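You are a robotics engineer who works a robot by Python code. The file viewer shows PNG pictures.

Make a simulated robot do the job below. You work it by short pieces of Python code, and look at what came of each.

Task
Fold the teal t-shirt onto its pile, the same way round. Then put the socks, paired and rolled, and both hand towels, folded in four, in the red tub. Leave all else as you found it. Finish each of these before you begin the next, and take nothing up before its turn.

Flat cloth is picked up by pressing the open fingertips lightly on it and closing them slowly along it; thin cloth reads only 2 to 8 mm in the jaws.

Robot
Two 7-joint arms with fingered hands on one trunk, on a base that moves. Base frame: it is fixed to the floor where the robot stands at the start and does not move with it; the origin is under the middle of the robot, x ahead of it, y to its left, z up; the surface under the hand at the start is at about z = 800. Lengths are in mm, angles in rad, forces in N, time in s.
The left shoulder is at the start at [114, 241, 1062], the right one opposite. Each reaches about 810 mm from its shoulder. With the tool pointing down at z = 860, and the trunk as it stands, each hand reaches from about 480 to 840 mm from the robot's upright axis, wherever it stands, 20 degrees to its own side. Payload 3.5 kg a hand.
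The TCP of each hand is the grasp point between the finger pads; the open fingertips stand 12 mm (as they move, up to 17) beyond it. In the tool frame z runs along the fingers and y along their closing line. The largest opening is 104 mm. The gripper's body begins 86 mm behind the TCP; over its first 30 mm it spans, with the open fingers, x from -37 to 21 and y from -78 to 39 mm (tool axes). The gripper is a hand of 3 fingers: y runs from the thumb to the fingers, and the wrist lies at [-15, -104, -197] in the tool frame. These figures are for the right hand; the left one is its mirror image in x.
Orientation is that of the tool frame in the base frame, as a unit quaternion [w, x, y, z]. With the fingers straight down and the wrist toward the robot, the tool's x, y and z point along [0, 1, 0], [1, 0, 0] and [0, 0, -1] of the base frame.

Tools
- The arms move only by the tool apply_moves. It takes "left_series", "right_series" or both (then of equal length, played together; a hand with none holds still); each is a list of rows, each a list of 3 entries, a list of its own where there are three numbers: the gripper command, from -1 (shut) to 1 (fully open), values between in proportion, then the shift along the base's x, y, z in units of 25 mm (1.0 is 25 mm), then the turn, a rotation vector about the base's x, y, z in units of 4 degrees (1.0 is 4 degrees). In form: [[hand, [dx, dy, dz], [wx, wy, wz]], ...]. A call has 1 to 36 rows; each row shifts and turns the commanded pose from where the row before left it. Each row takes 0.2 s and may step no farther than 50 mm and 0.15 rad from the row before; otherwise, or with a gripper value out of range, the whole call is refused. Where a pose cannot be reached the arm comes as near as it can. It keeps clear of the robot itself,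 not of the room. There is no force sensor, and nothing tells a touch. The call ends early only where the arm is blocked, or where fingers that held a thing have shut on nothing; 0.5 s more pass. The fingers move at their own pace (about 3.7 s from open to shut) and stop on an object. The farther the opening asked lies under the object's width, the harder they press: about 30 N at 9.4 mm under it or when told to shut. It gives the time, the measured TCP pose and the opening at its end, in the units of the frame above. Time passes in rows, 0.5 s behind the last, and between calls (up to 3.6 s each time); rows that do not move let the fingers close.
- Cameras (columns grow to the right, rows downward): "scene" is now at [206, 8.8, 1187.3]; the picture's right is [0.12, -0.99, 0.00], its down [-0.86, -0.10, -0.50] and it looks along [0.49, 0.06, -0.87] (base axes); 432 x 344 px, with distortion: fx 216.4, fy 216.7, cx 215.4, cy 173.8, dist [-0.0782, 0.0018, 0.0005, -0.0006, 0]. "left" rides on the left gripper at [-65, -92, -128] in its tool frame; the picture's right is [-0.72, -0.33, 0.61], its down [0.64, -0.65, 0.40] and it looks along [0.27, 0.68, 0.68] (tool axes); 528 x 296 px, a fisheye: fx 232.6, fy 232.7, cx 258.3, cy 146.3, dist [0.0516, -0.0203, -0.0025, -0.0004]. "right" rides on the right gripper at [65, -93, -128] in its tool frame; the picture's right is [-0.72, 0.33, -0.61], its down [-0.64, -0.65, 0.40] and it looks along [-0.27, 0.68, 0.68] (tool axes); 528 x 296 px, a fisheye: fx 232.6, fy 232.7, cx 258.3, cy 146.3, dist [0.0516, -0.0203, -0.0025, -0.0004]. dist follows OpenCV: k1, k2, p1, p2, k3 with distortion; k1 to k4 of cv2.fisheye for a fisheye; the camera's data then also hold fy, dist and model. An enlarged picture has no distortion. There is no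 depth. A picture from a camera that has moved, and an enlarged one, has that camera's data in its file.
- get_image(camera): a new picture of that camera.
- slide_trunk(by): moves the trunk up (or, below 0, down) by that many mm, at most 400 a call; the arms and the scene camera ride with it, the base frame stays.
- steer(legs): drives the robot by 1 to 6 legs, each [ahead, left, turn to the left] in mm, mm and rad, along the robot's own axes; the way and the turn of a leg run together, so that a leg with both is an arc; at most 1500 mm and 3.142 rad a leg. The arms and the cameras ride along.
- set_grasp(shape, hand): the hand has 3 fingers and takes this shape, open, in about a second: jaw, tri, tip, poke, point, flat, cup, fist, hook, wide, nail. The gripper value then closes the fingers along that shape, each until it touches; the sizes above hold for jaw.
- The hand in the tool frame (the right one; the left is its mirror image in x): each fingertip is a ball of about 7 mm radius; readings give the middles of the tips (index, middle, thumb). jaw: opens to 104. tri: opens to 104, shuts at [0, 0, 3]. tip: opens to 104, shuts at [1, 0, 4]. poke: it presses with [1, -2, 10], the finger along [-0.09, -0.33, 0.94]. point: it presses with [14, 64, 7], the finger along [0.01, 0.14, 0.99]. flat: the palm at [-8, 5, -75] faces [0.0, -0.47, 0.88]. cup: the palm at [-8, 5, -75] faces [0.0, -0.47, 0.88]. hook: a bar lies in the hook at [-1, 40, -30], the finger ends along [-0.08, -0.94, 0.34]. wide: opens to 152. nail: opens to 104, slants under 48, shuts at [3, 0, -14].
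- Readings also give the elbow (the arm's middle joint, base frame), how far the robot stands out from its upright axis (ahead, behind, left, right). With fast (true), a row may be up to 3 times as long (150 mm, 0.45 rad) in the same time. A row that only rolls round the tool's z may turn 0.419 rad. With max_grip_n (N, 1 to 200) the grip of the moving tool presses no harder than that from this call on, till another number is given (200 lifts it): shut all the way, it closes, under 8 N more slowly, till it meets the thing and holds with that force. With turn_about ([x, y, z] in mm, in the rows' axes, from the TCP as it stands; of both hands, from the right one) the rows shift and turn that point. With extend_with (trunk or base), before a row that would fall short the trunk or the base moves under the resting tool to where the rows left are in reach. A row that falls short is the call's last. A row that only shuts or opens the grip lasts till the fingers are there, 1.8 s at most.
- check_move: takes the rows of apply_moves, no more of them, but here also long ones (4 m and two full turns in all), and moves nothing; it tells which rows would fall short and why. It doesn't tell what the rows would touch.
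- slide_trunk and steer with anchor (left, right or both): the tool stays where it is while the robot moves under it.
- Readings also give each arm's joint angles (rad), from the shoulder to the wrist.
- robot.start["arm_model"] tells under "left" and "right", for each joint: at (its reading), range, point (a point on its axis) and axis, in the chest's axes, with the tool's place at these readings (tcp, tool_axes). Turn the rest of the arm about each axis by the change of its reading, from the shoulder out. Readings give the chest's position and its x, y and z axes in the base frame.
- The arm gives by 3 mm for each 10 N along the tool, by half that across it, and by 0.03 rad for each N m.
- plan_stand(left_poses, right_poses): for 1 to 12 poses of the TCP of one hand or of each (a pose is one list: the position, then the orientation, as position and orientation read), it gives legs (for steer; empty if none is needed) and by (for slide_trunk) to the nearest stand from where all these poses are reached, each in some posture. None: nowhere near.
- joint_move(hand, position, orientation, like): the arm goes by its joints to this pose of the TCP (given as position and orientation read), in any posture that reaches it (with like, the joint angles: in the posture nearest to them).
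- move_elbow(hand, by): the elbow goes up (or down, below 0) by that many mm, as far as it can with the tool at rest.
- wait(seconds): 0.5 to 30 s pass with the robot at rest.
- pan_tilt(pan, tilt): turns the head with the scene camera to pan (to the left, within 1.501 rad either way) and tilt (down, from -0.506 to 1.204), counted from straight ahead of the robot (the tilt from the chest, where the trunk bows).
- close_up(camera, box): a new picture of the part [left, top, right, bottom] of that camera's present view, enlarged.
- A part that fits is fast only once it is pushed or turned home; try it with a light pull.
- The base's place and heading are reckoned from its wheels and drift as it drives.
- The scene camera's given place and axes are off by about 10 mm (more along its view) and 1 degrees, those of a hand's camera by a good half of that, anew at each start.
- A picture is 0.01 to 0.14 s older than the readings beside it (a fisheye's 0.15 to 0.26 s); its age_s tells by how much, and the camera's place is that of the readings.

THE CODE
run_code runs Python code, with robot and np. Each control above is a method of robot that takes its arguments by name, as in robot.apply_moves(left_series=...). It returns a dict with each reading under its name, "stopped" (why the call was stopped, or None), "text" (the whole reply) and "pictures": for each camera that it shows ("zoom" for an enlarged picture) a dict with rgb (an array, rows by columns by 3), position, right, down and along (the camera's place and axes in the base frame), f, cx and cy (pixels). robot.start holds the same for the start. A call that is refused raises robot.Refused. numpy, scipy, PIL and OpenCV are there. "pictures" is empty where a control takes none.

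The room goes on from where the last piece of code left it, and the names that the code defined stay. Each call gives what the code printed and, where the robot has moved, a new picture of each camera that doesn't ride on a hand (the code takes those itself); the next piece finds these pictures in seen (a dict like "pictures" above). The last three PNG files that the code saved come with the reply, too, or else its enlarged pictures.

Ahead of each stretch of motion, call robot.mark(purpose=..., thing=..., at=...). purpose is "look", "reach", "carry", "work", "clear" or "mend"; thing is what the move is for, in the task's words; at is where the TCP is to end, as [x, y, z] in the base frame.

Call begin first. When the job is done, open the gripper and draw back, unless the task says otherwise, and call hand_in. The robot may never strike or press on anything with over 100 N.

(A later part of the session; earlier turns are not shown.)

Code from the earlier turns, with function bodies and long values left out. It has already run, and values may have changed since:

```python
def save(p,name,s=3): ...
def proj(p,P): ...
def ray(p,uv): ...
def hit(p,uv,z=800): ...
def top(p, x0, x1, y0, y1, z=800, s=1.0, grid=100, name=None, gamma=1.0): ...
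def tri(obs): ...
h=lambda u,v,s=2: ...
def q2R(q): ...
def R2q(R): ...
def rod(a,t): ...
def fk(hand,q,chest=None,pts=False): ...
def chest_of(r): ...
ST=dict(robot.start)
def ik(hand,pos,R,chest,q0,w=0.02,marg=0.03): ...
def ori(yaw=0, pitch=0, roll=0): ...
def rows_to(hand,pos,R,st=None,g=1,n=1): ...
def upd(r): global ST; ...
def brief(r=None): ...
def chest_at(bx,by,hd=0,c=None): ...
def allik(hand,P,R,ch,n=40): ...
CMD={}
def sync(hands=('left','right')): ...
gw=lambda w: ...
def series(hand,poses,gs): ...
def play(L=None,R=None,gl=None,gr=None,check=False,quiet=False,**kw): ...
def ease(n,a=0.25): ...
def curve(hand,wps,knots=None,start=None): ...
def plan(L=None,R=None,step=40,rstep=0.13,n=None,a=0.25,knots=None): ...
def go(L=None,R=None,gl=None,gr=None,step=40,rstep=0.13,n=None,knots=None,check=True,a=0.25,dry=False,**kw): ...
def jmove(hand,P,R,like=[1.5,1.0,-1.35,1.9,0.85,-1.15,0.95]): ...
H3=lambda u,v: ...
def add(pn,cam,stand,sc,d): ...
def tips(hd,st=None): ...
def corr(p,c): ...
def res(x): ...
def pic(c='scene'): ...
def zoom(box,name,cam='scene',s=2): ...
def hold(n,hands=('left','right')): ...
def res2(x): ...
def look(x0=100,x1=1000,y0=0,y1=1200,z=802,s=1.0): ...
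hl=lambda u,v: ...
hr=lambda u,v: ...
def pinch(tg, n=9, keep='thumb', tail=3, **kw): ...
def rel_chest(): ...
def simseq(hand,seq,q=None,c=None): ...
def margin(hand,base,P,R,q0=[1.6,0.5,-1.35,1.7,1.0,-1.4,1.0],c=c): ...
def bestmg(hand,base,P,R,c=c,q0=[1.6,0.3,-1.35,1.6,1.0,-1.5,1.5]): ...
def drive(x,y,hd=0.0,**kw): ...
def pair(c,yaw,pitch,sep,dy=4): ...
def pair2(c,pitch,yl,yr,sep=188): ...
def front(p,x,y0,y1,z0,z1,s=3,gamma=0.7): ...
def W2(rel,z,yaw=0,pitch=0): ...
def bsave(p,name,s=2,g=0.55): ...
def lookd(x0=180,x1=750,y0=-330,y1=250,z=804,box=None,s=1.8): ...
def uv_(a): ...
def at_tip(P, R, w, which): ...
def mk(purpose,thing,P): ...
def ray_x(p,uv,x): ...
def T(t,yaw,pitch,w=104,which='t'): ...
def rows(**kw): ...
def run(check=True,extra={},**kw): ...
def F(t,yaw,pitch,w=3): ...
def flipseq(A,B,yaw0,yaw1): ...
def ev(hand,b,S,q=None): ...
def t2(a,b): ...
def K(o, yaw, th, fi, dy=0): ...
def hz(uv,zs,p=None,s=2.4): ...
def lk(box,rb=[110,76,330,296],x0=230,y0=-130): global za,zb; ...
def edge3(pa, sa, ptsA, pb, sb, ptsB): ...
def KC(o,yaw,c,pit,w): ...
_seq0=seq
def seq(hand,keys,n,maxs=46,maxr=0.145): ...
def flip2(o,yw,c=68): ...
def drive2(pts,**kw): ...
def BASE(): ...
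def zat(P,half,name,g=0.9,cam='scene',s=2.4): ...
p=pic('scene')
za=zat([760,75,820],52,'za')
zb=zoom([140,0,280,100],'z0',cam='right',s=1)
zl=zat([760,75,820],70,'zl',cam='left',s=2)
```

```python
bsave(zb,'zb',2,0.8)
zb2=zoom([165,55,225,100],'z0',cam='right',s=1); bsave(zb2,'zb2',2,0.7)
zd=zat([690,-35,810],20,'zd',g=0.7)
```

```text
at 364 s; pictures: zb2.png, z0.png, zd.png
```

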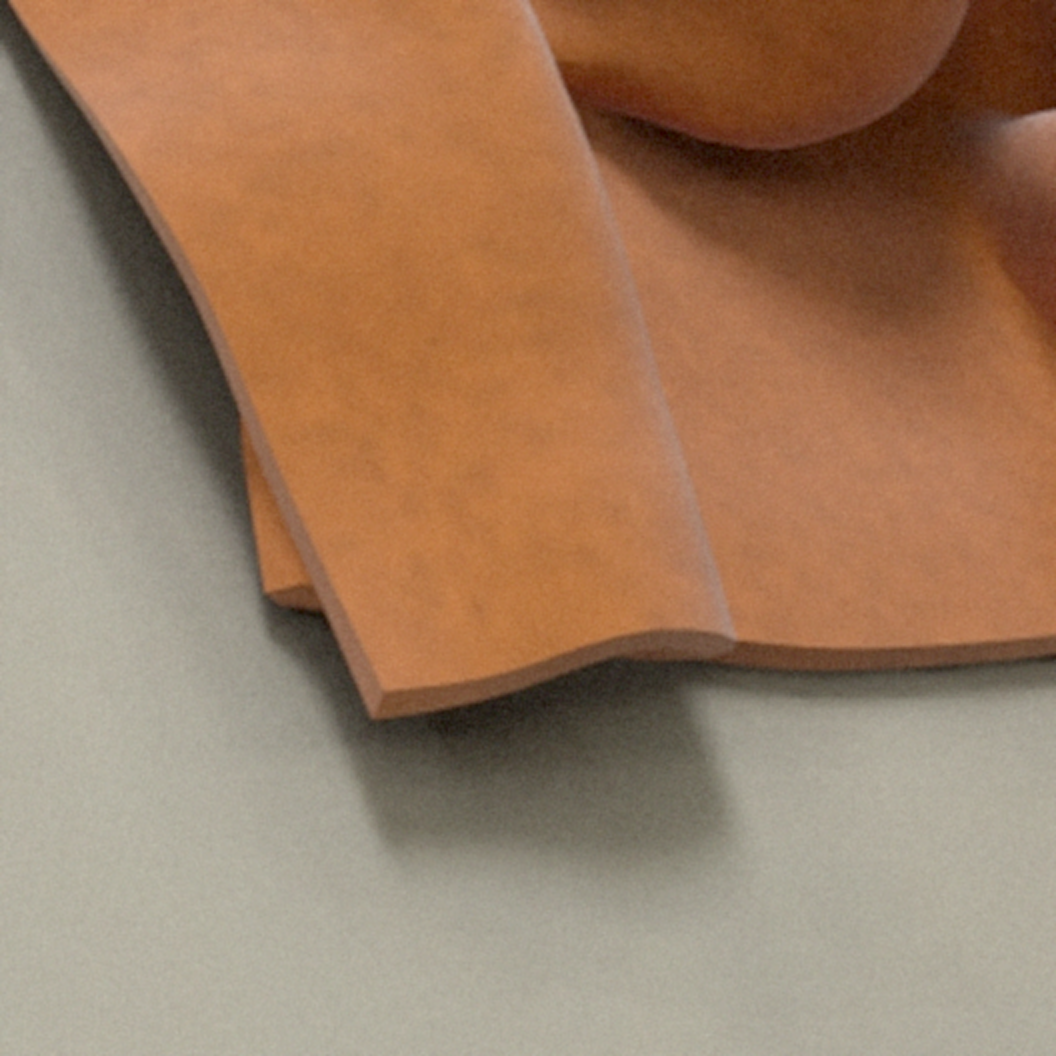

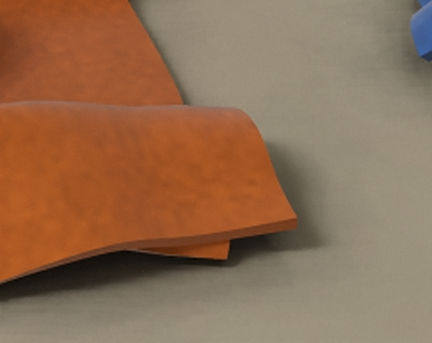

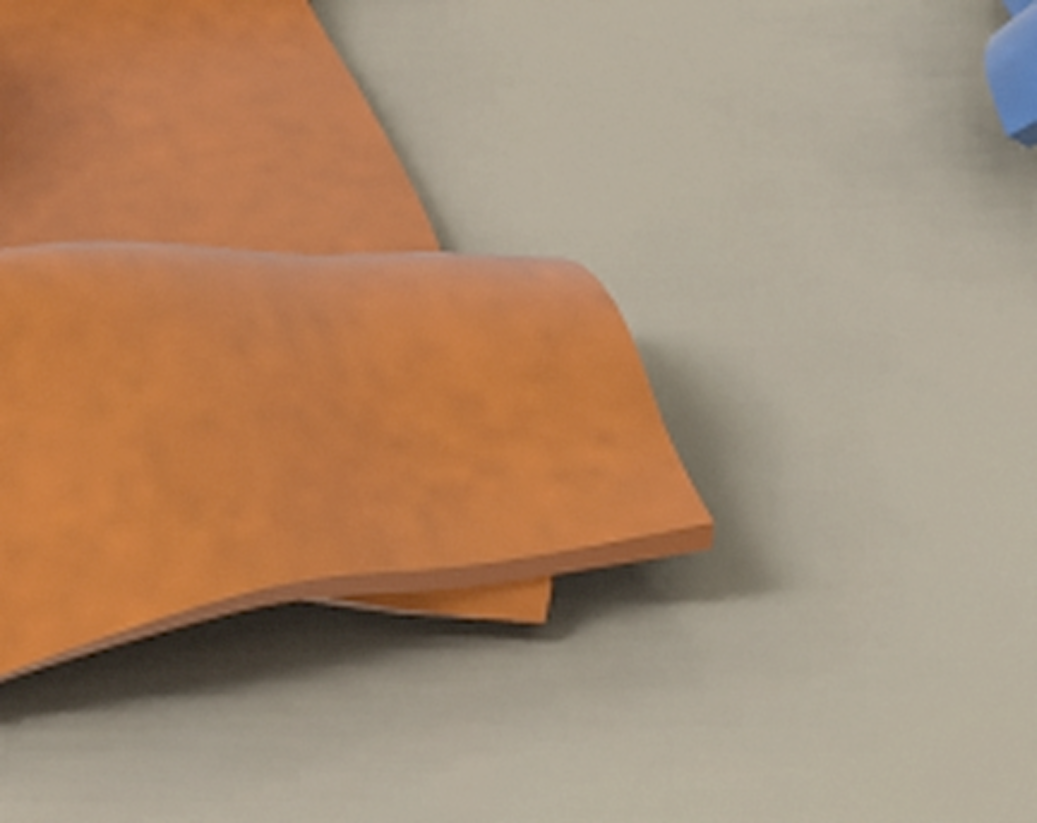

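View /tmp/zb.png

```text
The path /tmp/zb.png does not exist. Please provide a valid path.
```

```python
def T3(*obs):
    o=tri([(p,(uv[0]/s,uv[1]/s)) for p,s,uv in obs]); print(o[0],o[1]); return o[0]
print('B',end=' ');B=T3((zd,2.4,(712,522)),(zb2,2,(383,692)),(zl,2,(901,25)))
print('pleat',end=' ');T3((zd,2.4,(547,622)),(zb2,2,(265,593)),(zl,2,(893,97)))
print('B side crest',end=' ');T3((zd,2.4,(580,262)),(zb2,2,(700,630)),(zl,2,(790,43)))
print('A',end=' ');A=T3((za,2.4,(87,707)),(zl,2,(560,733)))
print('A side',end=' ');T3((za,2.4,(360,325)),(zl,2,(305,462)))
edge3(za,2.4,[(200,713),(400,715),(600,692),(750,655),(870,628)],zl,2,[(560,733),(640,625),(745,465),(805,325),(850,165),(901,25)])
edge3(za,2.4,[(103,650),(125,605),(180,535),(270,430)],zl,2,[(560,733),(470,708),(400,668),(345,600),(325,530),(305,462)])
print(np.linalg.norm(A-B))
```

```text
B [672.1 -52.1 812.1] [0.7 0.8 0.2]
pleat [668.7 -33.8 802.4] [1.  0.8 0.2]
B side crest [704.7 -46.3 820.4] [2.1 1.9 2.9]
A [666.8 201.5 803.8] [0.4 0.4]
A side [793.5 123.2 835.8] [0.4 0.4]
(200, 713) [666.6 171.6 797.8] 0.0
(400, 715) [656.8 116.4 801.1] 0.1
(600, 692) [657.   60.9 804.1] 0.0
(750, 655) [664.4  17.7 806.4] 0.2
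(870, 628) [668.4 -17.2 809.9] 0.0
(103, 650) [686.9 198.6 805.3] 0.1
(125, 605) [705.4 194.  804.4] 0.2
(180, 535) [738.6 180.4 801.2] 0.1
(270, 430) [774.7 153.2 811.3] 0.1
253.79113459693582
at 364 s; pictures: none, as the robot has not moved
```

```python
oA=(667,179); yA=-10; oB=(670.5,-40); yB=15
mk('reach','orange hand towel (two corners)',[681,-37,817])
def both(kl,kr,n):
    n=[n]*len(kl) if np.isscalar(n) else list(n)
    for it in range(60):
        a=_seq0('left',kl,n); b=_seq0('right',kr,n); k=np.cumsum(n); bad=[]
        for hnd,(poses,gr) in (('left',a),('right',b)):
            prev=[CMD[hnd]]+poses[:-1]
            bad+=[i for i,((P0,R0),(P,R)) in enumerate(zip(prev,poses)) if np.linalg.norm(P-P0)>46 or (R*R0.inv()).magnitude()>0.145]
        if not bad: return dict(left=a,right=b)
        for j in set(int(np.searchsorted(k,i+1)) for i in bad): n[j]+=1
    raise RuntimeError('seq')
r=run(**both([([640,240,905],-14,3,38,'c'),K(oA,yA,(-11,38),(38,40))],[([640,-110,905],28,12,40,'c'),K(oB,yB,(-11,42),(32,53))],[7,4]))
print(tips('left')); print(tips('right'))
zl=zoom([200,110,390,290],'z0',cam='left',s=1); zb=zoom([138,110,328,290],'z0',cam='right',s=1)
def mark_pts(p,pts,name,s=2,g=0.8):
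    from PIL import Image,ImageDraw
    im=Image.fromarray((255*(p['rgb']/255.)**g).astype(np.uint8)).resize((int(p['rgb'].shape[1]*s),int(p['rgb'].shape[0]*s)),Image.BICUBIC); d=ImageDraw.Draw(im)
    for u,v in proj(p,np.array(pts,float))*s: d.ellipse([u-5,v-5,u+5,v+5],outline=(0,255,0),width=2)
    im.save(name+'.png')
def foot(hand,z): 
    t=tips(hand).copy(); t[:,2]=z; return t
mark_pts(zl,foot('left',803),'zl'); mark_pts(zb,np.vstack([foot('right',818)[:2],foot('right',803)[2:]]),'zb')
```

```text
left err [-0.2 -0.8 -0.2] w 35.8 [[-5.9, 24.3, 4.3], [10.5, 24.9, 3.9], [0.5, -24.8, 3.2]] None
   right err [ 0.1  0.1 -0.4] w 30.0 [[5.7, 21.0, 4.0], [-11.1, 22.0, 3.0], [0.3, -21.9, 3.5]] None
[[703.00433882 165.80490053 839.4594905 ]
 [706.43720107 181.8520863  839.88760945]
 [655.80023304 180.68414519 837.6263304 ]]
[[698.89650314 -26.35373024 852.17137431]
 [703.93806673 -42.39153535 853.44080084]
 [660.22250374 -42.38110524 841.34247682]]
at 367 s; pictures: scene, z0.png, zl.png, zb.png
```

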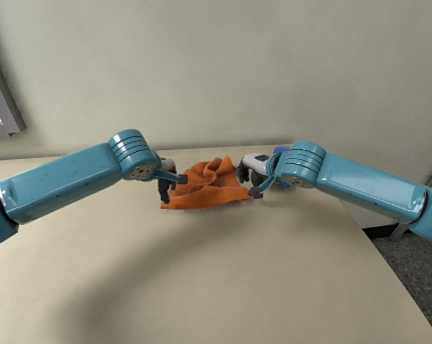

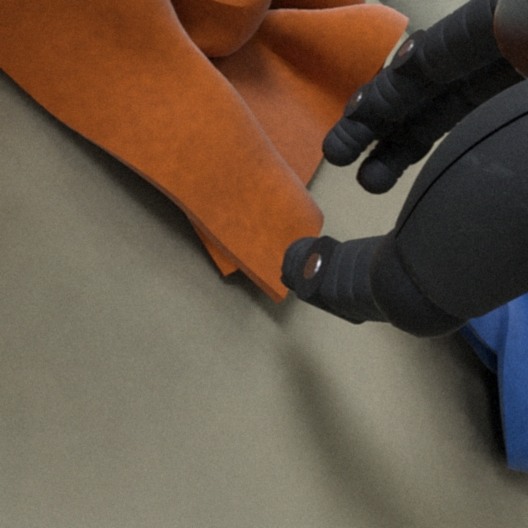

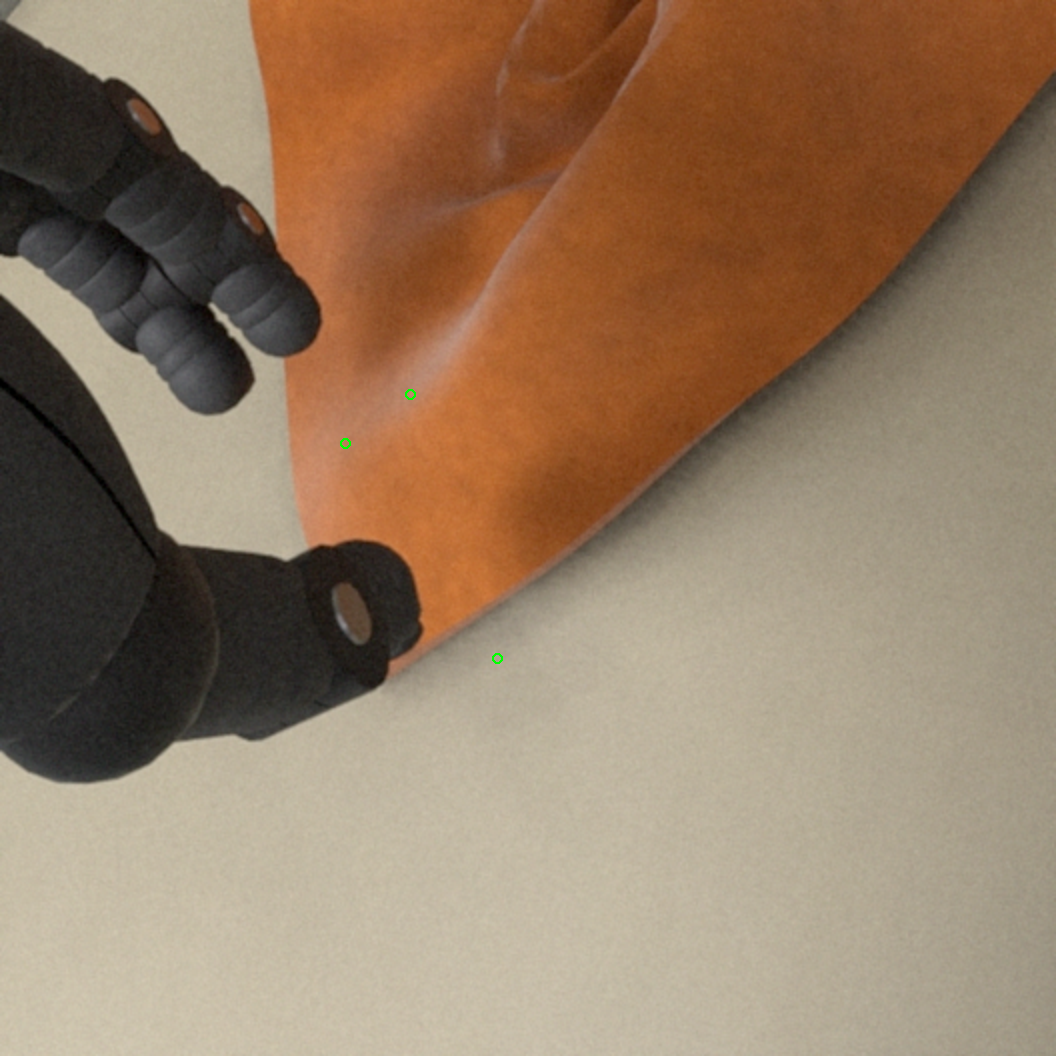

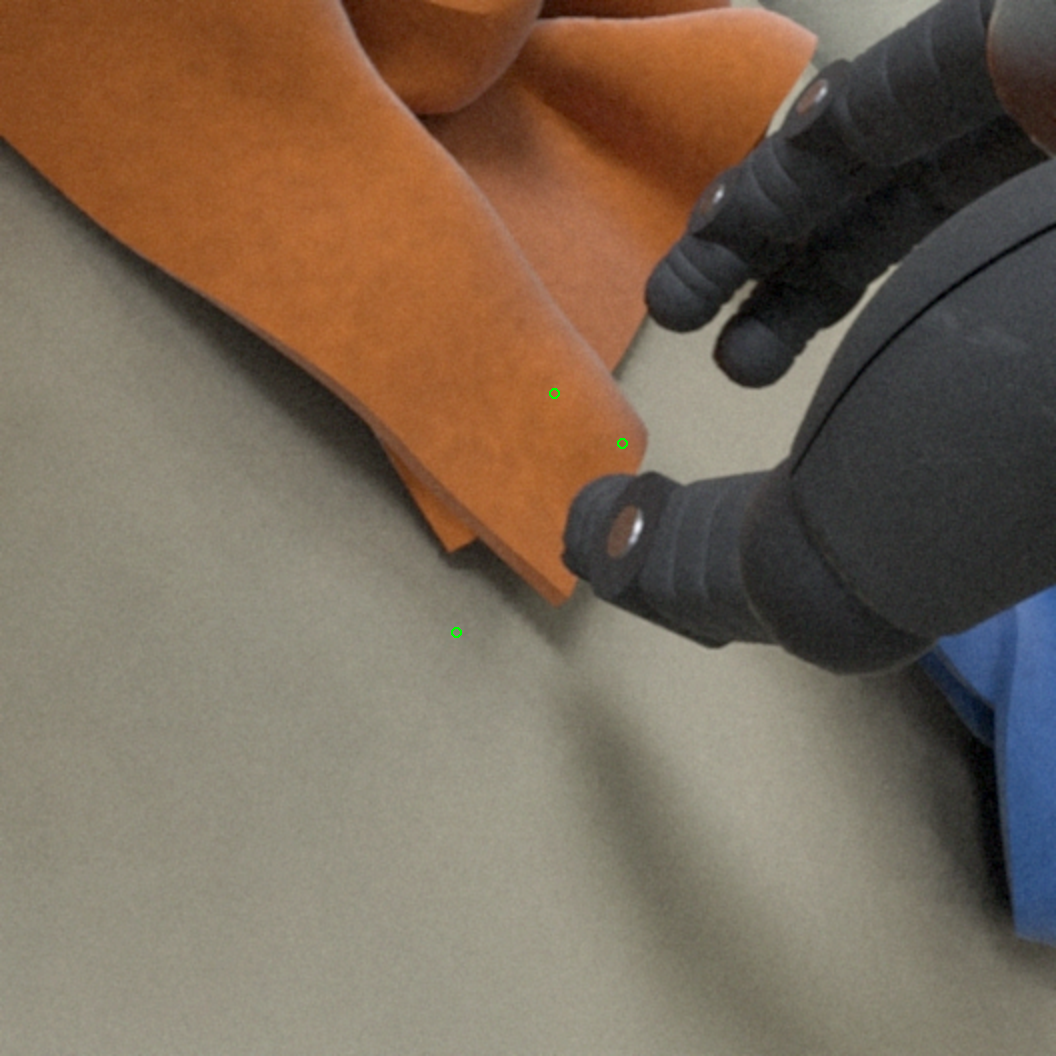

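```python
r=run(**both([K(oA,yA,(-11,6.5),(38,8.5))],[K(oB,yB,(-11,8.5),(29,19))],[4]))
print(tips('left')[:,2],tips('right')[:,2])
kl=[K(oA,yA,(-8,6.5),(30,8.5)),K(oA,yA,(-5,6.5),(23,8.5)),K(oA,yA,(-3,6.5),(17,8.5)),K(oA,yA,(-1,7),(14,9)),K(oA,yA,(-1,7),(14,9))]
kr=[K(oB,yB,(-4,9),(29,19)),K(oB,yB,(2,16),(29,19)),K(oB,yB,(9,23),(29,19)),K(oB,yB,(15.5,25),(29,19)),K(oB,yB,(15.5,25),(29,19))]
kl=[k[:3]+(max(k[3],0),k[4]) for k in kl]; kr=[k[:3]+(max(k[3],0),k[4]) for k in kr]
r=run(**both(kl,kr,[2,2,2,2,2]))
mk('work','orange hand towel (lift to hang)',[660,-35,900])
r=run(**both([([665,182,850],-8,3,0,'c'),([655,184,890],-6,8,0,'c')],[([680,-36,855],12,-10,0,'c'),([660,-36,890],6,8,0,'c')],[3,3]))
zl=zoom([200,90,400,290],'z0',cam='left',s=1); zb=zoom([128,90,328,290],'z0',cam='right',s=1)
bsave(zl,'zl',2,0.8); bsave(zb,'zb',2,0.8)
```

```text
left err [-0.2 -0.3  2.7] w 35.5 [[-5.9, 24.3, 4.3], [11.8, 24.2, 3.2], [0.5, -24.8, 3.2]] None
   right err [-0.9  0.2  1.4] w 27.5 [[6.3, 20.0, 4.2], [-11.0, 19.9, 3.1], [-0.8, -20.7, 2.4]] None
[810.92777792 812.01470935 808.95706237] [820.0399485  821.04359282 810.4338998 ]
   left err [-0.5 -0.9  4. ] w 2.5 [[-7.4, 12.2, 4.9], [12.0, 6.6, 3.0], [1.4, -2.0, 0.1]] None
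   right err [-0.2  0.5  0.3] w 3.2 [[6.8, 8.3, 4.4], [-10.3, 6.1, 1.8], [-0.7, -5.2, 0.7]] None
   left err [ 0.  -1.3 -0.4] w 1.8 [[-4.7, 11.1, 5.2], [11.8, 6.8, 3.4], [2.2, -2.6, -0.6]] None
   right err [ 0.3  1.6 -0.1] w 3.0 [[8.4, 8.9, 4.1], [-10.3, 6.1, 1.8], [-0.7, -5.2, 0.7]] None
at 373 s; pictures: scene, z0.png, zl.png, zb.png
```

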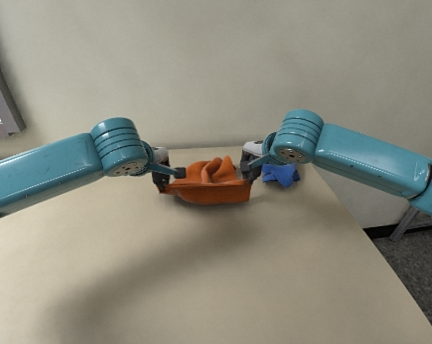

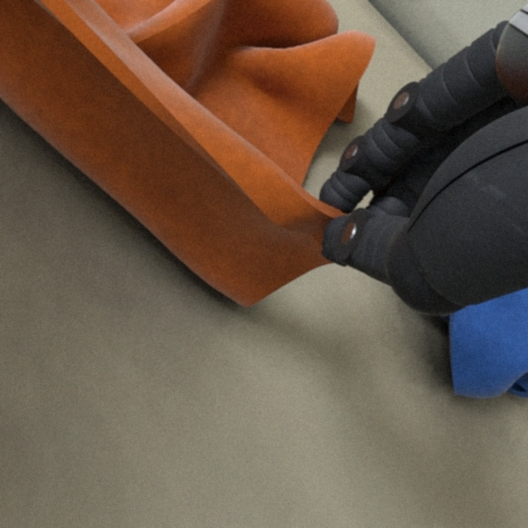

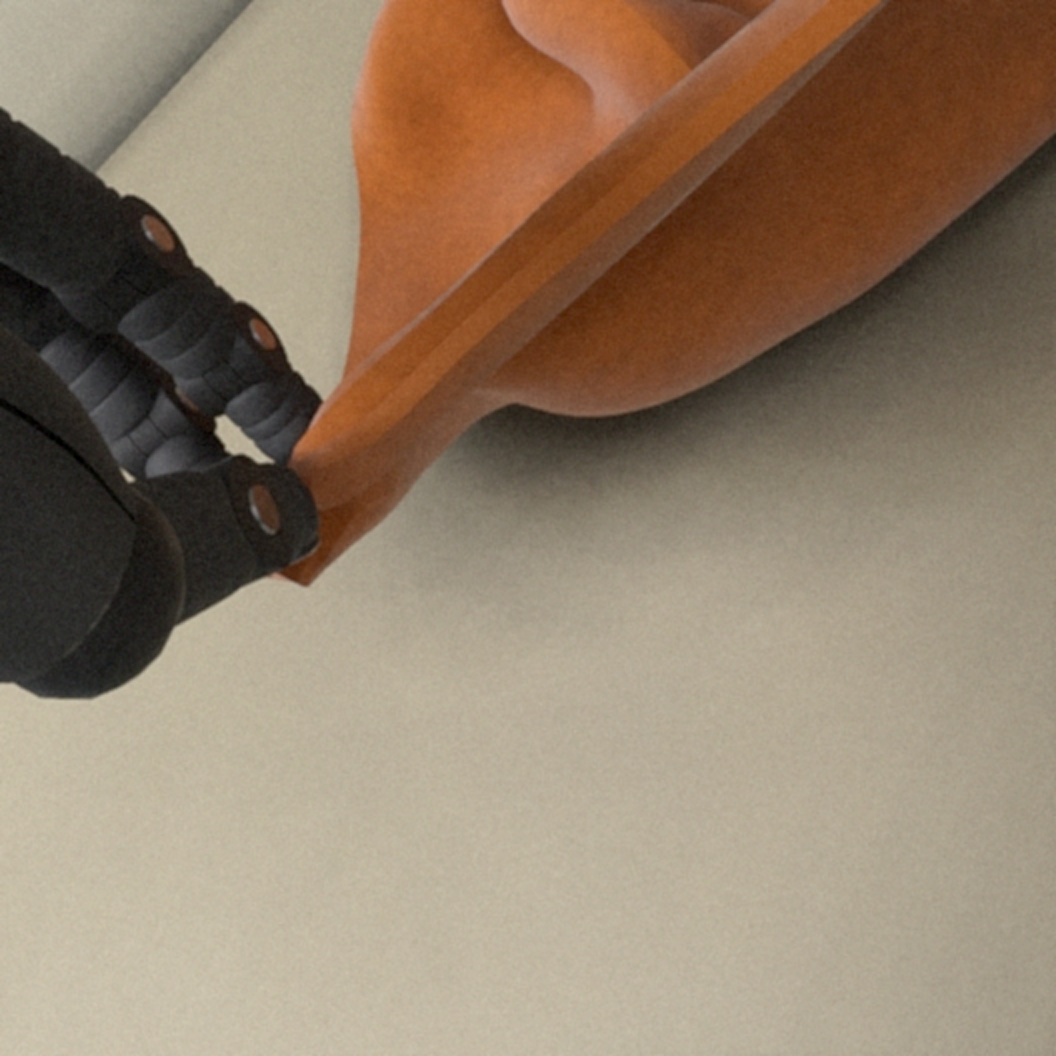

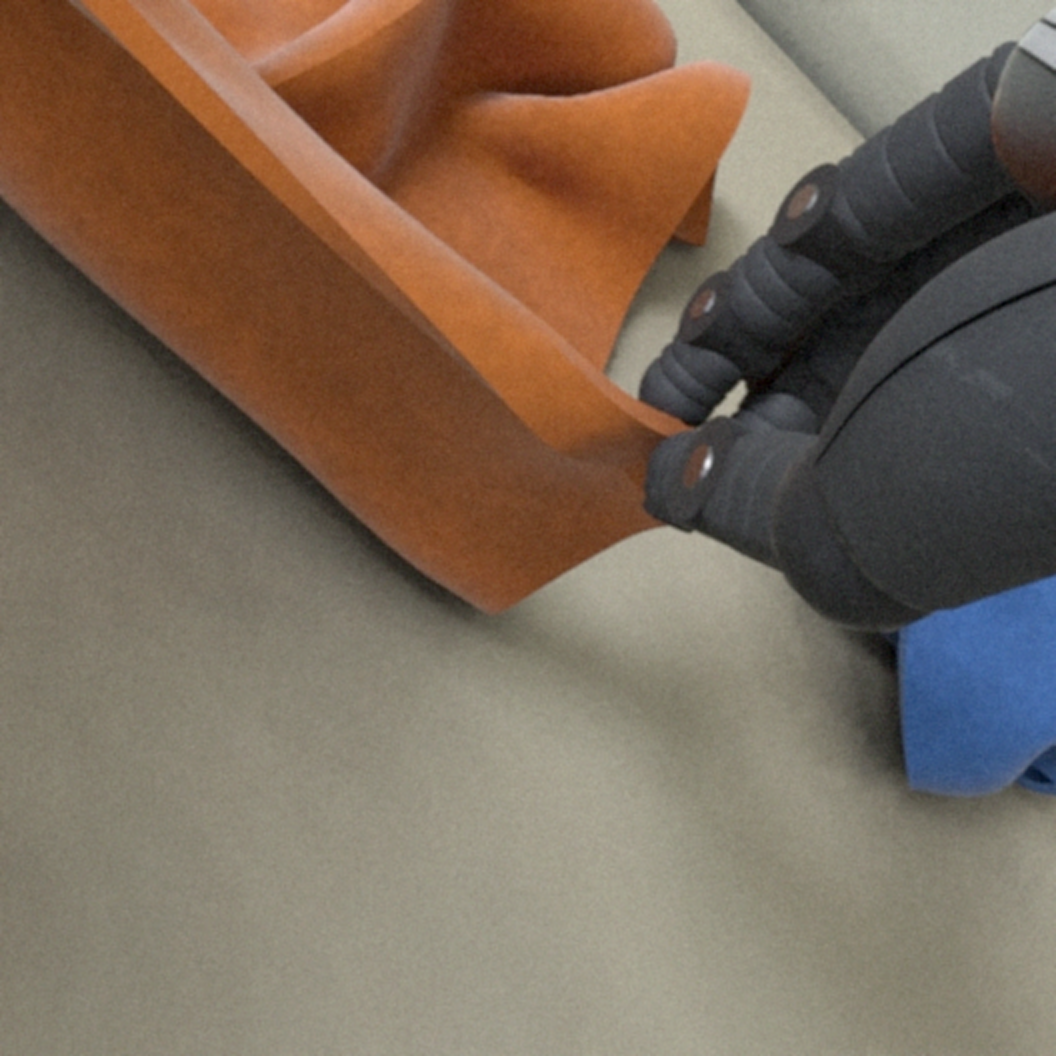

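```python
def PP(x,z,pit,yc=74,sep=215,yaw=4):
    return ([x,yc+sep/2,z],-yaw,pit,0,'c'),([x,yc-sep/2,z],yaw,pit,0,'c')
def two(keys,n): 
    return both([k[0] for k in keys],[k[1] for k in keys],n)
mk('work','orange hand towel (lift to hang)',[590,-10,1260])
r=run(**two([PP(660,1000,12),PP(630,1140,20,85),PP(590,1260,30,100)],[4,4,4]))
r=robot.pan_tilt(pan=-0.05,tilt=0.35); upd(r); brief()
p=pic('scene'); bsave(p,'s',2.5,0.9)
bsave(pic('left'),'zl',2,0.8); bsave(pic('right'),'zb',2,0.8)
```

```text
left err [-0.6  0.4 -0.1] w 0.0 [[-6.7, 11.6, 4.6], [13.7, 6.4, 4.0], [2.1, -1.7, 0.6]] None
   right err [ 0.5  1.1 -0.3] w 3.0 [[8.4, 8.9, 4.1], [-10.3, 6.1, 1.8], [0.0, -5.0, 1.3]] None
t 377.2 stopped None base [-1.7, 116.8, 0.03] chest [96.3, 120.0, 1064.7] trunk [-159.0, 595.0]
  left [589.4, 207.5, 1259.7] [0.188, 0.706, 0.66, 0.176] w 0.0 q [2.367, 0.382, -1.129, 1.566, 1.025, -1.635, 0.974] elb [350.0, 456.0, 1215.0]
  right [590.6, -6.5, 1259.5] [0.174, 0.659, 0.707, 0.189] w 2.2 q [2.356, 0.548, -1.105, 1.662, 1.056, -1.662, 0.937] elb [356.0, -248.0, 1204.0]
at 378 s; pictures: scene, s.png, zl.png, zb.png
```

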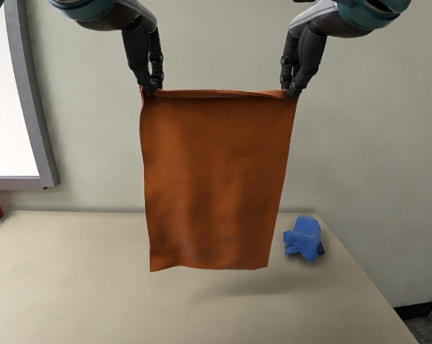

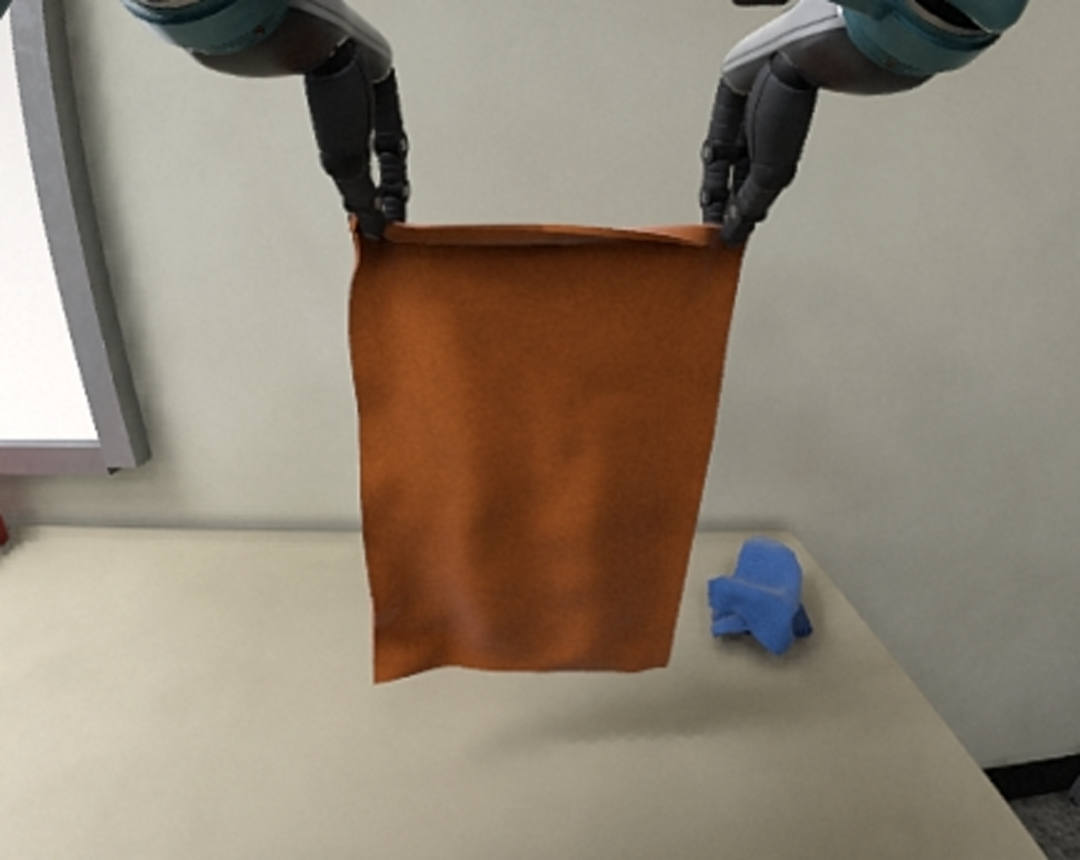

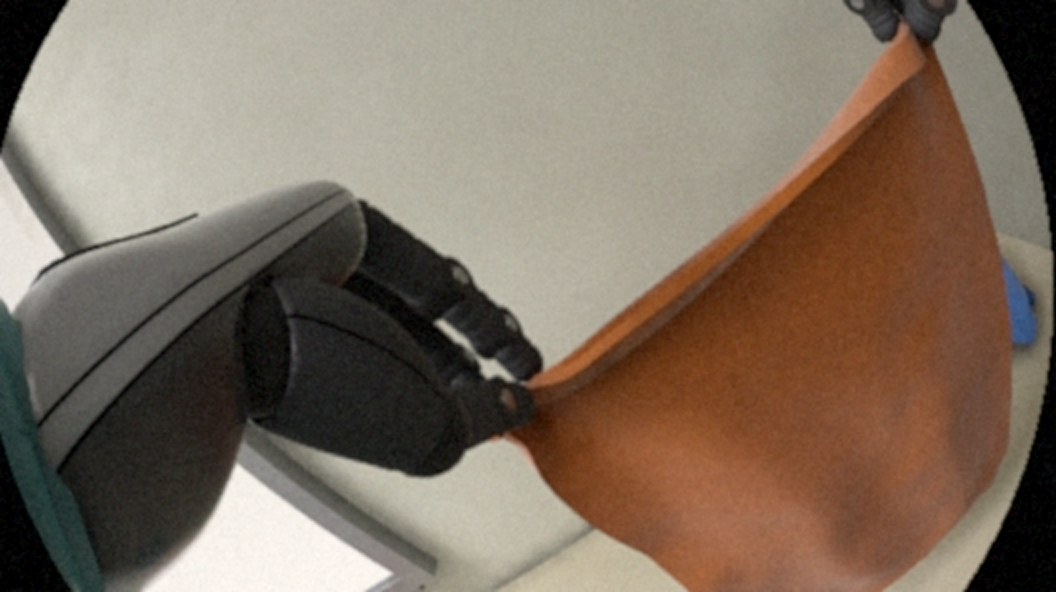

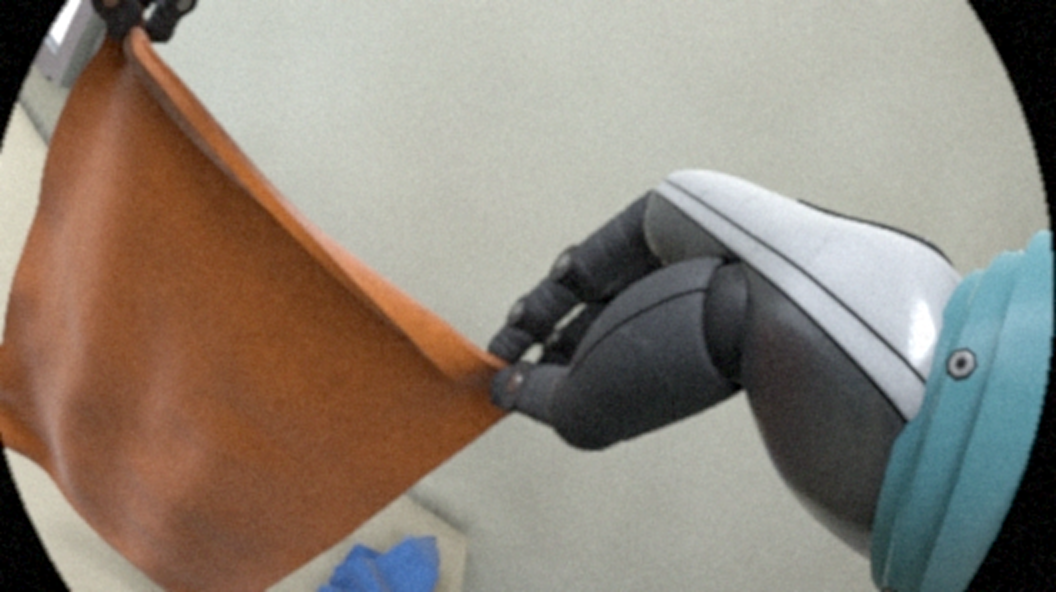

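```python
pl=pic('left'); pr=pic('right')
for uv in [(375,683),(450,667),(560,671),(668,666),(352,218),(745,245)]:
    print(uv,[np.round(ray_x(p,(uv[0]/2.5,uv[1]/2.5),x)).tolist() for x in (570,595)]) if uv[1]>400 else None
def rayx(p,uv,x):
    o=tri.__globals__.get('ray',None)
    return o
zs=zoom([130,230,290,300],'z0',s=1); bsave(zs,'za',2.4,0.8)
zt=zoom([130,60,310,130],'z0',s=1); bsave(zt,'zb',2.4,0.8)
zr=zoom([0,130,170,296],'z0',cam='right',s=1); bsave(zr,'zc',2,0.8)
```

```text
(375, 683) [[570.0, 237.0, 915.0], [595.0, 246.0, 888.0]]
(450, 667) [[570.0, 175.0, 933.0], [595.0, 180.0, 908.0]]
(560, 671) [[570.0, 88.0, 929.0], [595.0, 86.0, 903.0]]
(668, 666) [[570.0, 2.0, 933.0], [595.0, -7.0, 907.0]]
at 380 s; pictures: zb.png, z0.png, zc.png
```

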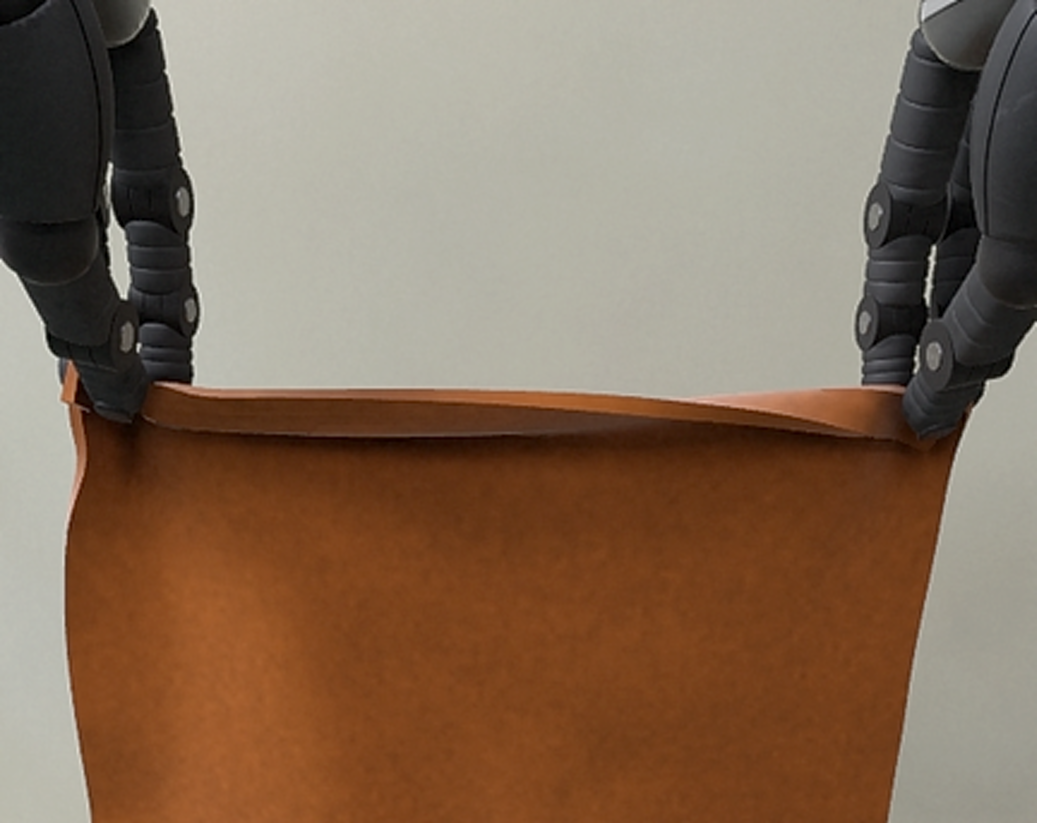

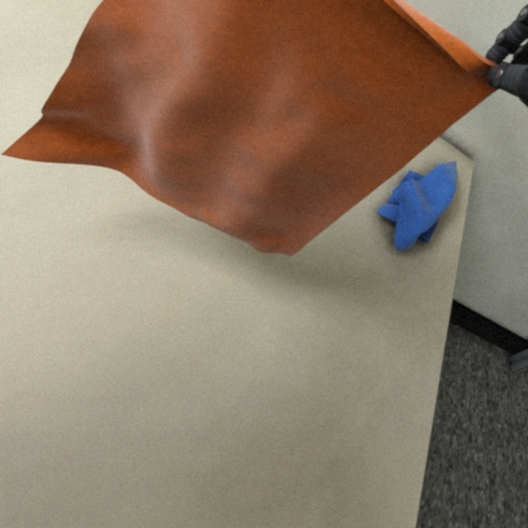

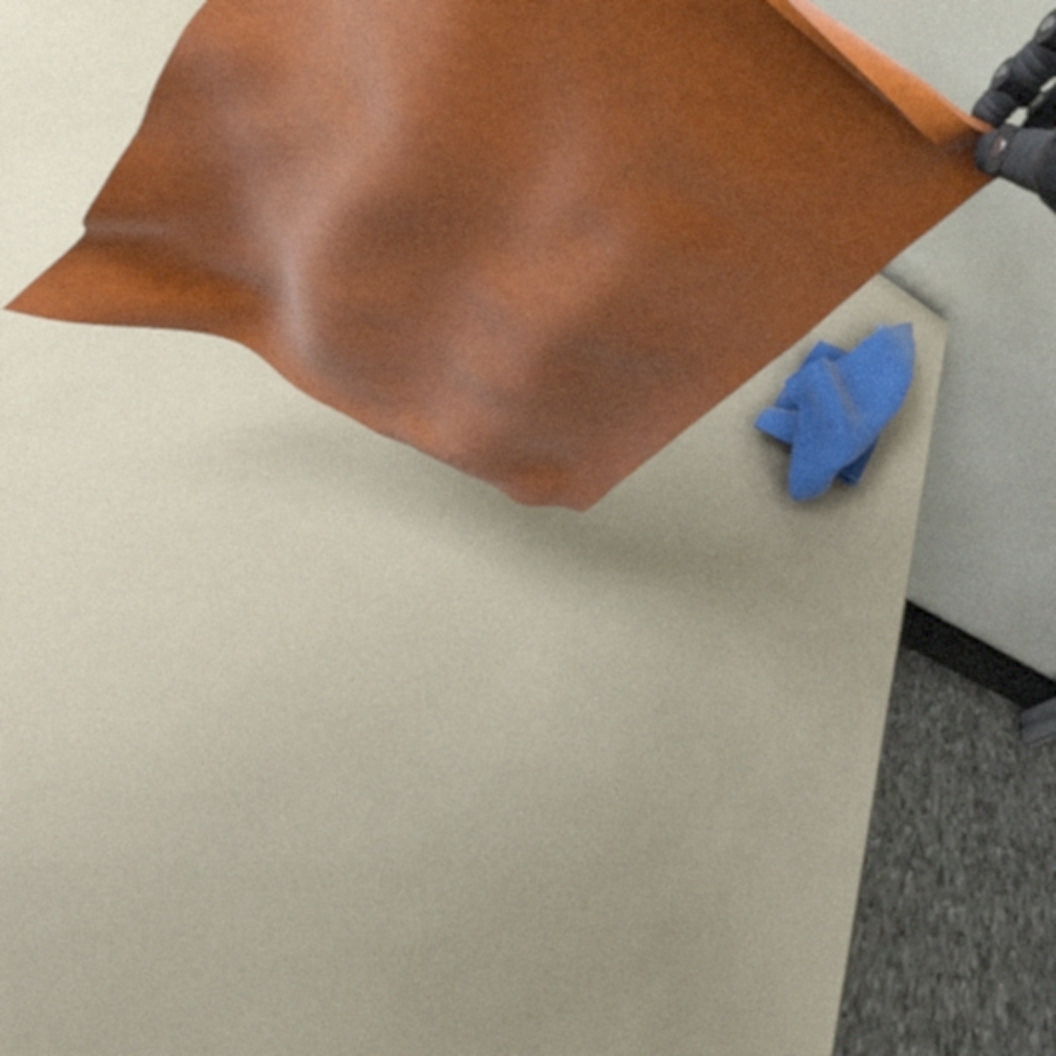

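```python
T3((p,2.5,(375,683)),(zr,2,(5,308))); T3((p,2.5,(668,666)),(zr,2,(585,511))); T3((p,2.5,(450,667)),(zr,2,(240,342)))
print(tips('left'),tips('right'))
T3((zt,2.4,(65,400)),(pr,2,(110,40)))
```

```text
[584.1 243.9 901.7] [2.5 2.5]
[610.8 -10.7 891.9] [1.6 1.6]
[608.4 183.2 895.2] [1.2 1.2]
[[ 600.66156728  198.82352922 1260.5977512 ]
 [ 597.84513793  220.66249015 1259.41982454]
 [ 588.53127127  207.65938526 1257.81322849]] [[ 5.99300615e+02  5.30350146e-01  1.26119808e+03]
 [ 5.97180419e+02 -1.87658741e+01  1.26018295e+03]
 [ 5.87519039e+02 -9.31623294e+00  1.25635254e+03]]
[ 599.3  221.3 1248.6] [6. 6.]
at 380 s; pictures: none, as the robot has not moved
```

```python
mk('carry','orange hand towel',[450,480,1260])
drive2([(-140,600,0.0)]); brief()
yc=(CMD['left'][0][1]+CMD['right'][0][1])/2; print(yc)
ks=[PP(470,1175,28,yc),PP(505,1152,26,yc),PP(600,1065,25,yc),PP(692,978,25,yc)]
a=two(ks,[3,2,5,5]); print(robot.check_move(**rows(**a))['text'][:300])
```

```text
base [-133.9, 598.6, -0.015] None
t 383.7 stopped None base [-133.9, 598.6, -0.015] chest [-37.5, 602.1, 1064.8] trunk [-159.0, 595.0]
  left [458.8, 668.4, 1259.8] [0.192, 0.72, 0.644, 0.171] w 0.0 q [2.367, 0.382, -1.129, 1.566, 1.025, -1.635, 0.974] elb [231.0, 927.0, 1215.0]
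  right [450.4, 454.3, 1259.3] [0.179, 0.674, 0.692, 0.185] w 2.2 q [2.356, 0.55, -1.105, 1.665, 1.056, -1.662, 0.939] elb [206.0, 222.0, 1204.0]
561.35
every row is in reach
left fingertips at the last pose, as now bent (base frame): [[703.0, 660.0, 978.0], [701.0, 681.0, 977.0], [691.0, 669.0, 976.0]]
right fingertips at the last pose, as now bent (base frame): [[701.0, 460.0, 979.0], [699.0, 442.0, 979.0], [689.0, 451.0, 976.0]]
at 384 s; pictures: scene
```

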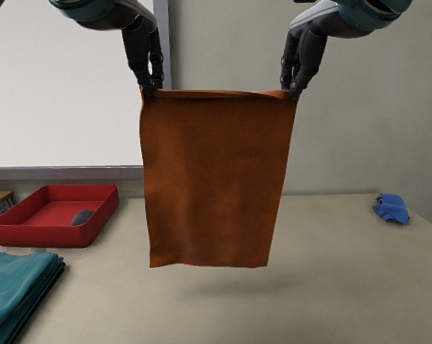

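```python
mk('work','orange hand towel (first fold)',[695,yc-107,978])
r=run(**two([PP(465,1180,28,yc),PP(510,1152,26,yc),PP(570,1108,25,yc),PP(695,978,25,yc)],[3,3,3,7]))
r=robot.pan_tilt(pan=-0.03,tilt=0.65); upd(r)
p=pic('scene'); bsave(p,'s',2.5,0.9)
top(p,380,780,380,780,803,2.5,50,'t',0.9)
bsave(pic('right'),'zb',2,0.8)
```

```text
left err [-0.2 -0.5  0.8] w 0.0 [[-7.9, 10.7, 5.1], [13.7, 6.4, 4.0], [0.1, -1.7, 1.2]] None
   right err [-0.4 -0.1 -0.1] w 2.2 [[6.4, 8.8, 3.1], [-12.7, 5.3, 2.2], [-2.6, -4.4, 1.1]] None
at 389 s; pictures: scene, s.png, t.png, zb.png
```

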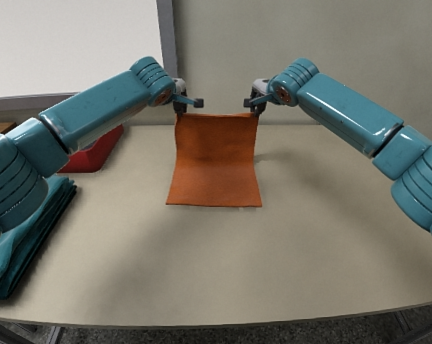

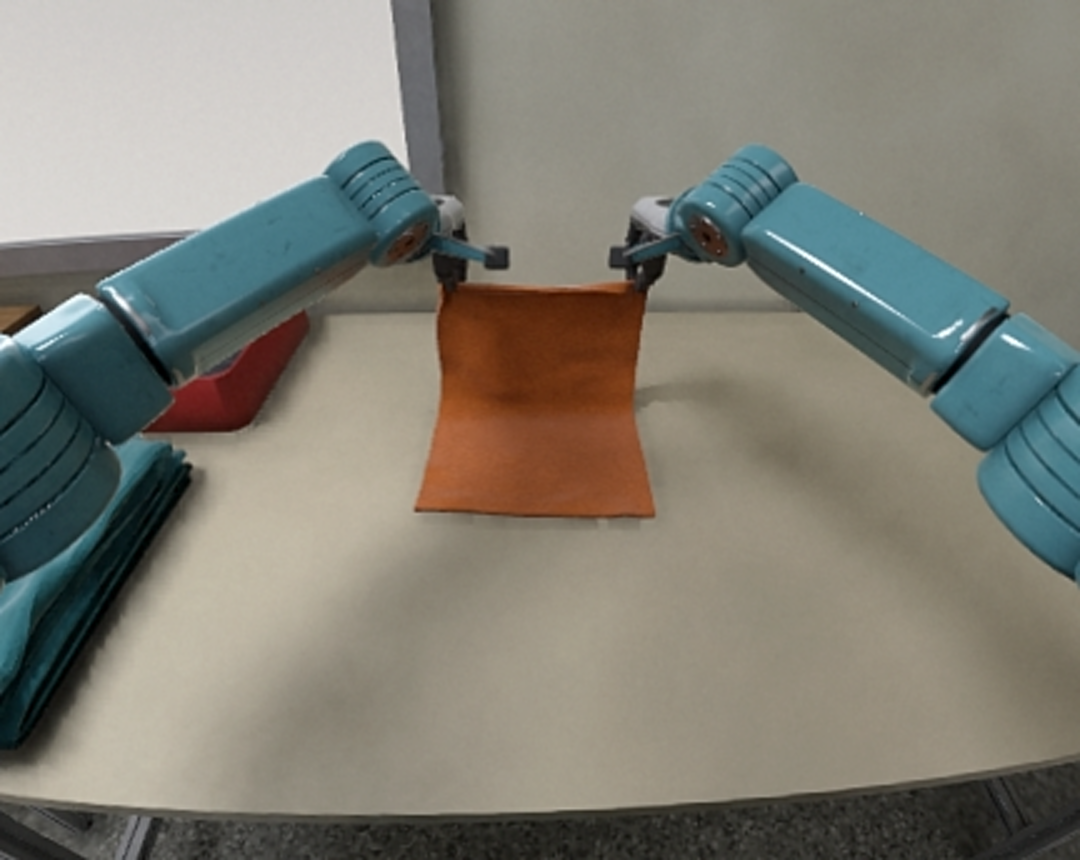

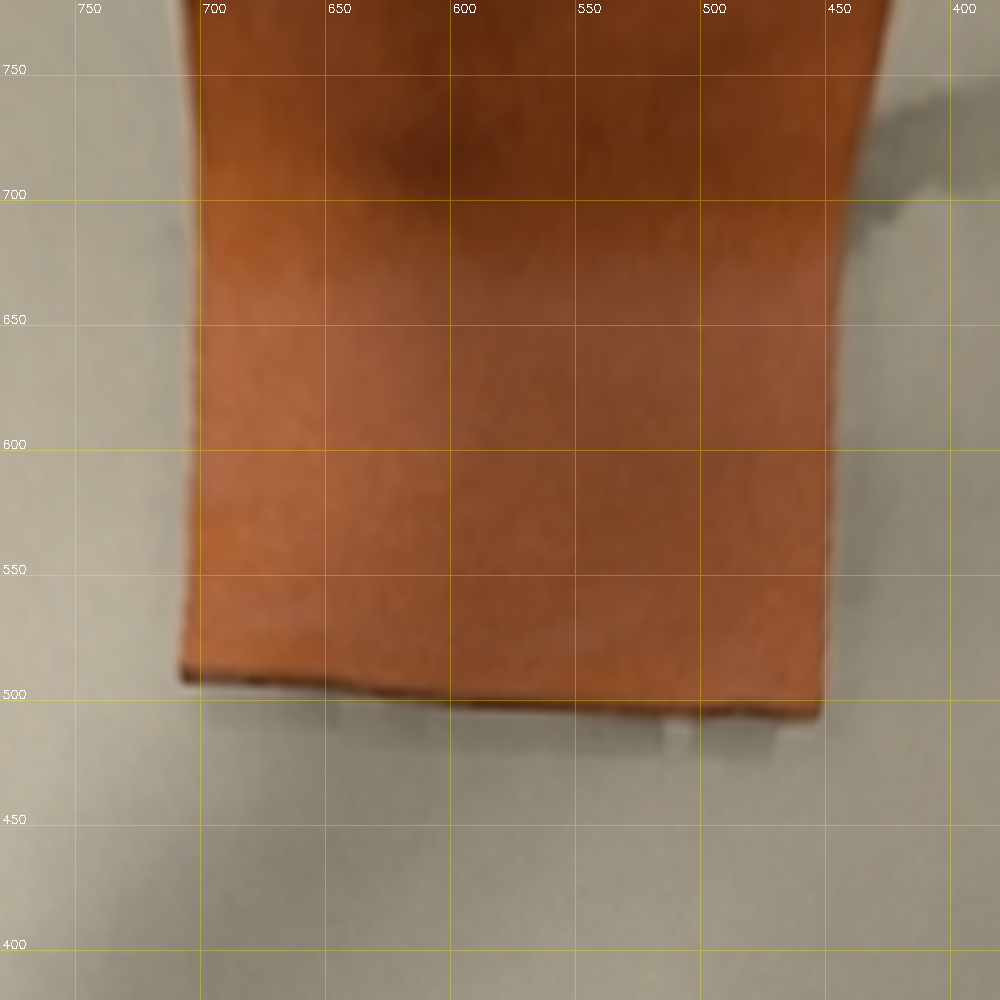

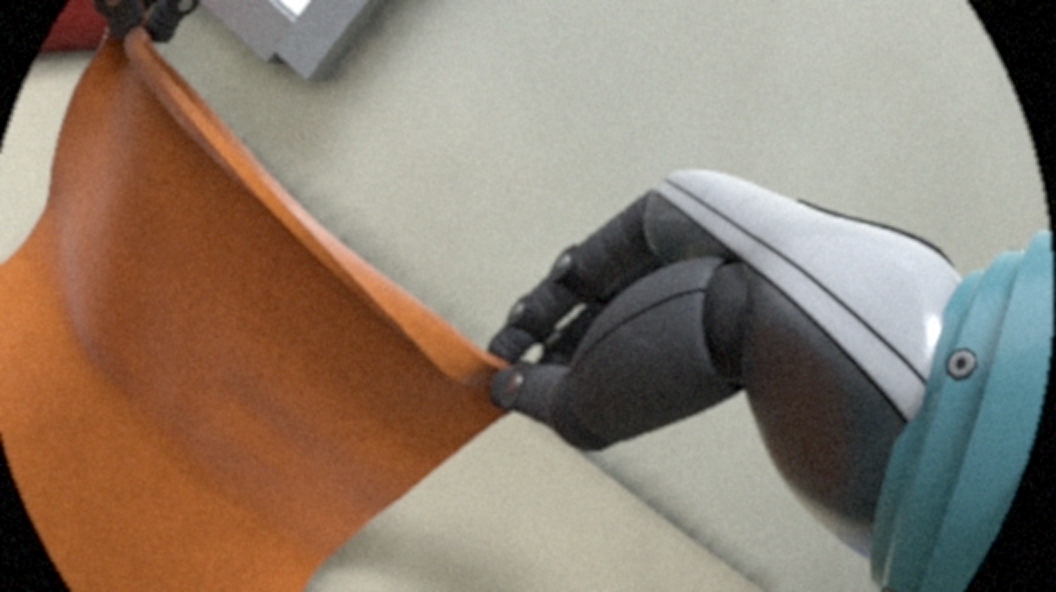

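```python
def P2(l,r_,z,pit,yaw=4,w=0,rot=0): return ([l[0],l[1],z],-yaw+rot,pit,w,'c'),([r_[0],r_[1],z],yaw+rot,pit,w,'c')
mk('work','orange hand towel (first fold)',[517,469,822])
r=run(**two([P2((645,674),(638,459),948,20),P2((592,680),(578,465),897,12),P2((552,684),(532,469),850,4,rot=-2),P2((540,684),(518,469),829,-2,rot=-3)],[3,3,3,2]))
p=pic('scene'); bsave(p,'s',2.5,0.9)
zl=zoom([200,90,400,290],'z0',cam='left',s=1); zb=zoom([128,90,328,290],'z0',cam='right',s=1)
za=zoom([155,140,275,236],'z0',s=1); bsave(za,'za',2.4,0.8)
bsave(zl,'zl',2,0.8); bsave(zb,'zb',2,0.8)
```

```text
left err [-0.6 -0.1  0.8] w 0.0 [[-7.7, 9.8, 5.9], [8.5, 6.0, 4.1], [-0.1, -2.2, 1.1]] None
   right err [-0.6  0.8  0.4] w 2.0 [[6.4, 8.8, 3.1], [-12.7, 5.3, 2.2], [-2.6, -4.4, 1.1]] None
at 391 s; pictures: scene, za.png, zl.png, zb.png
```

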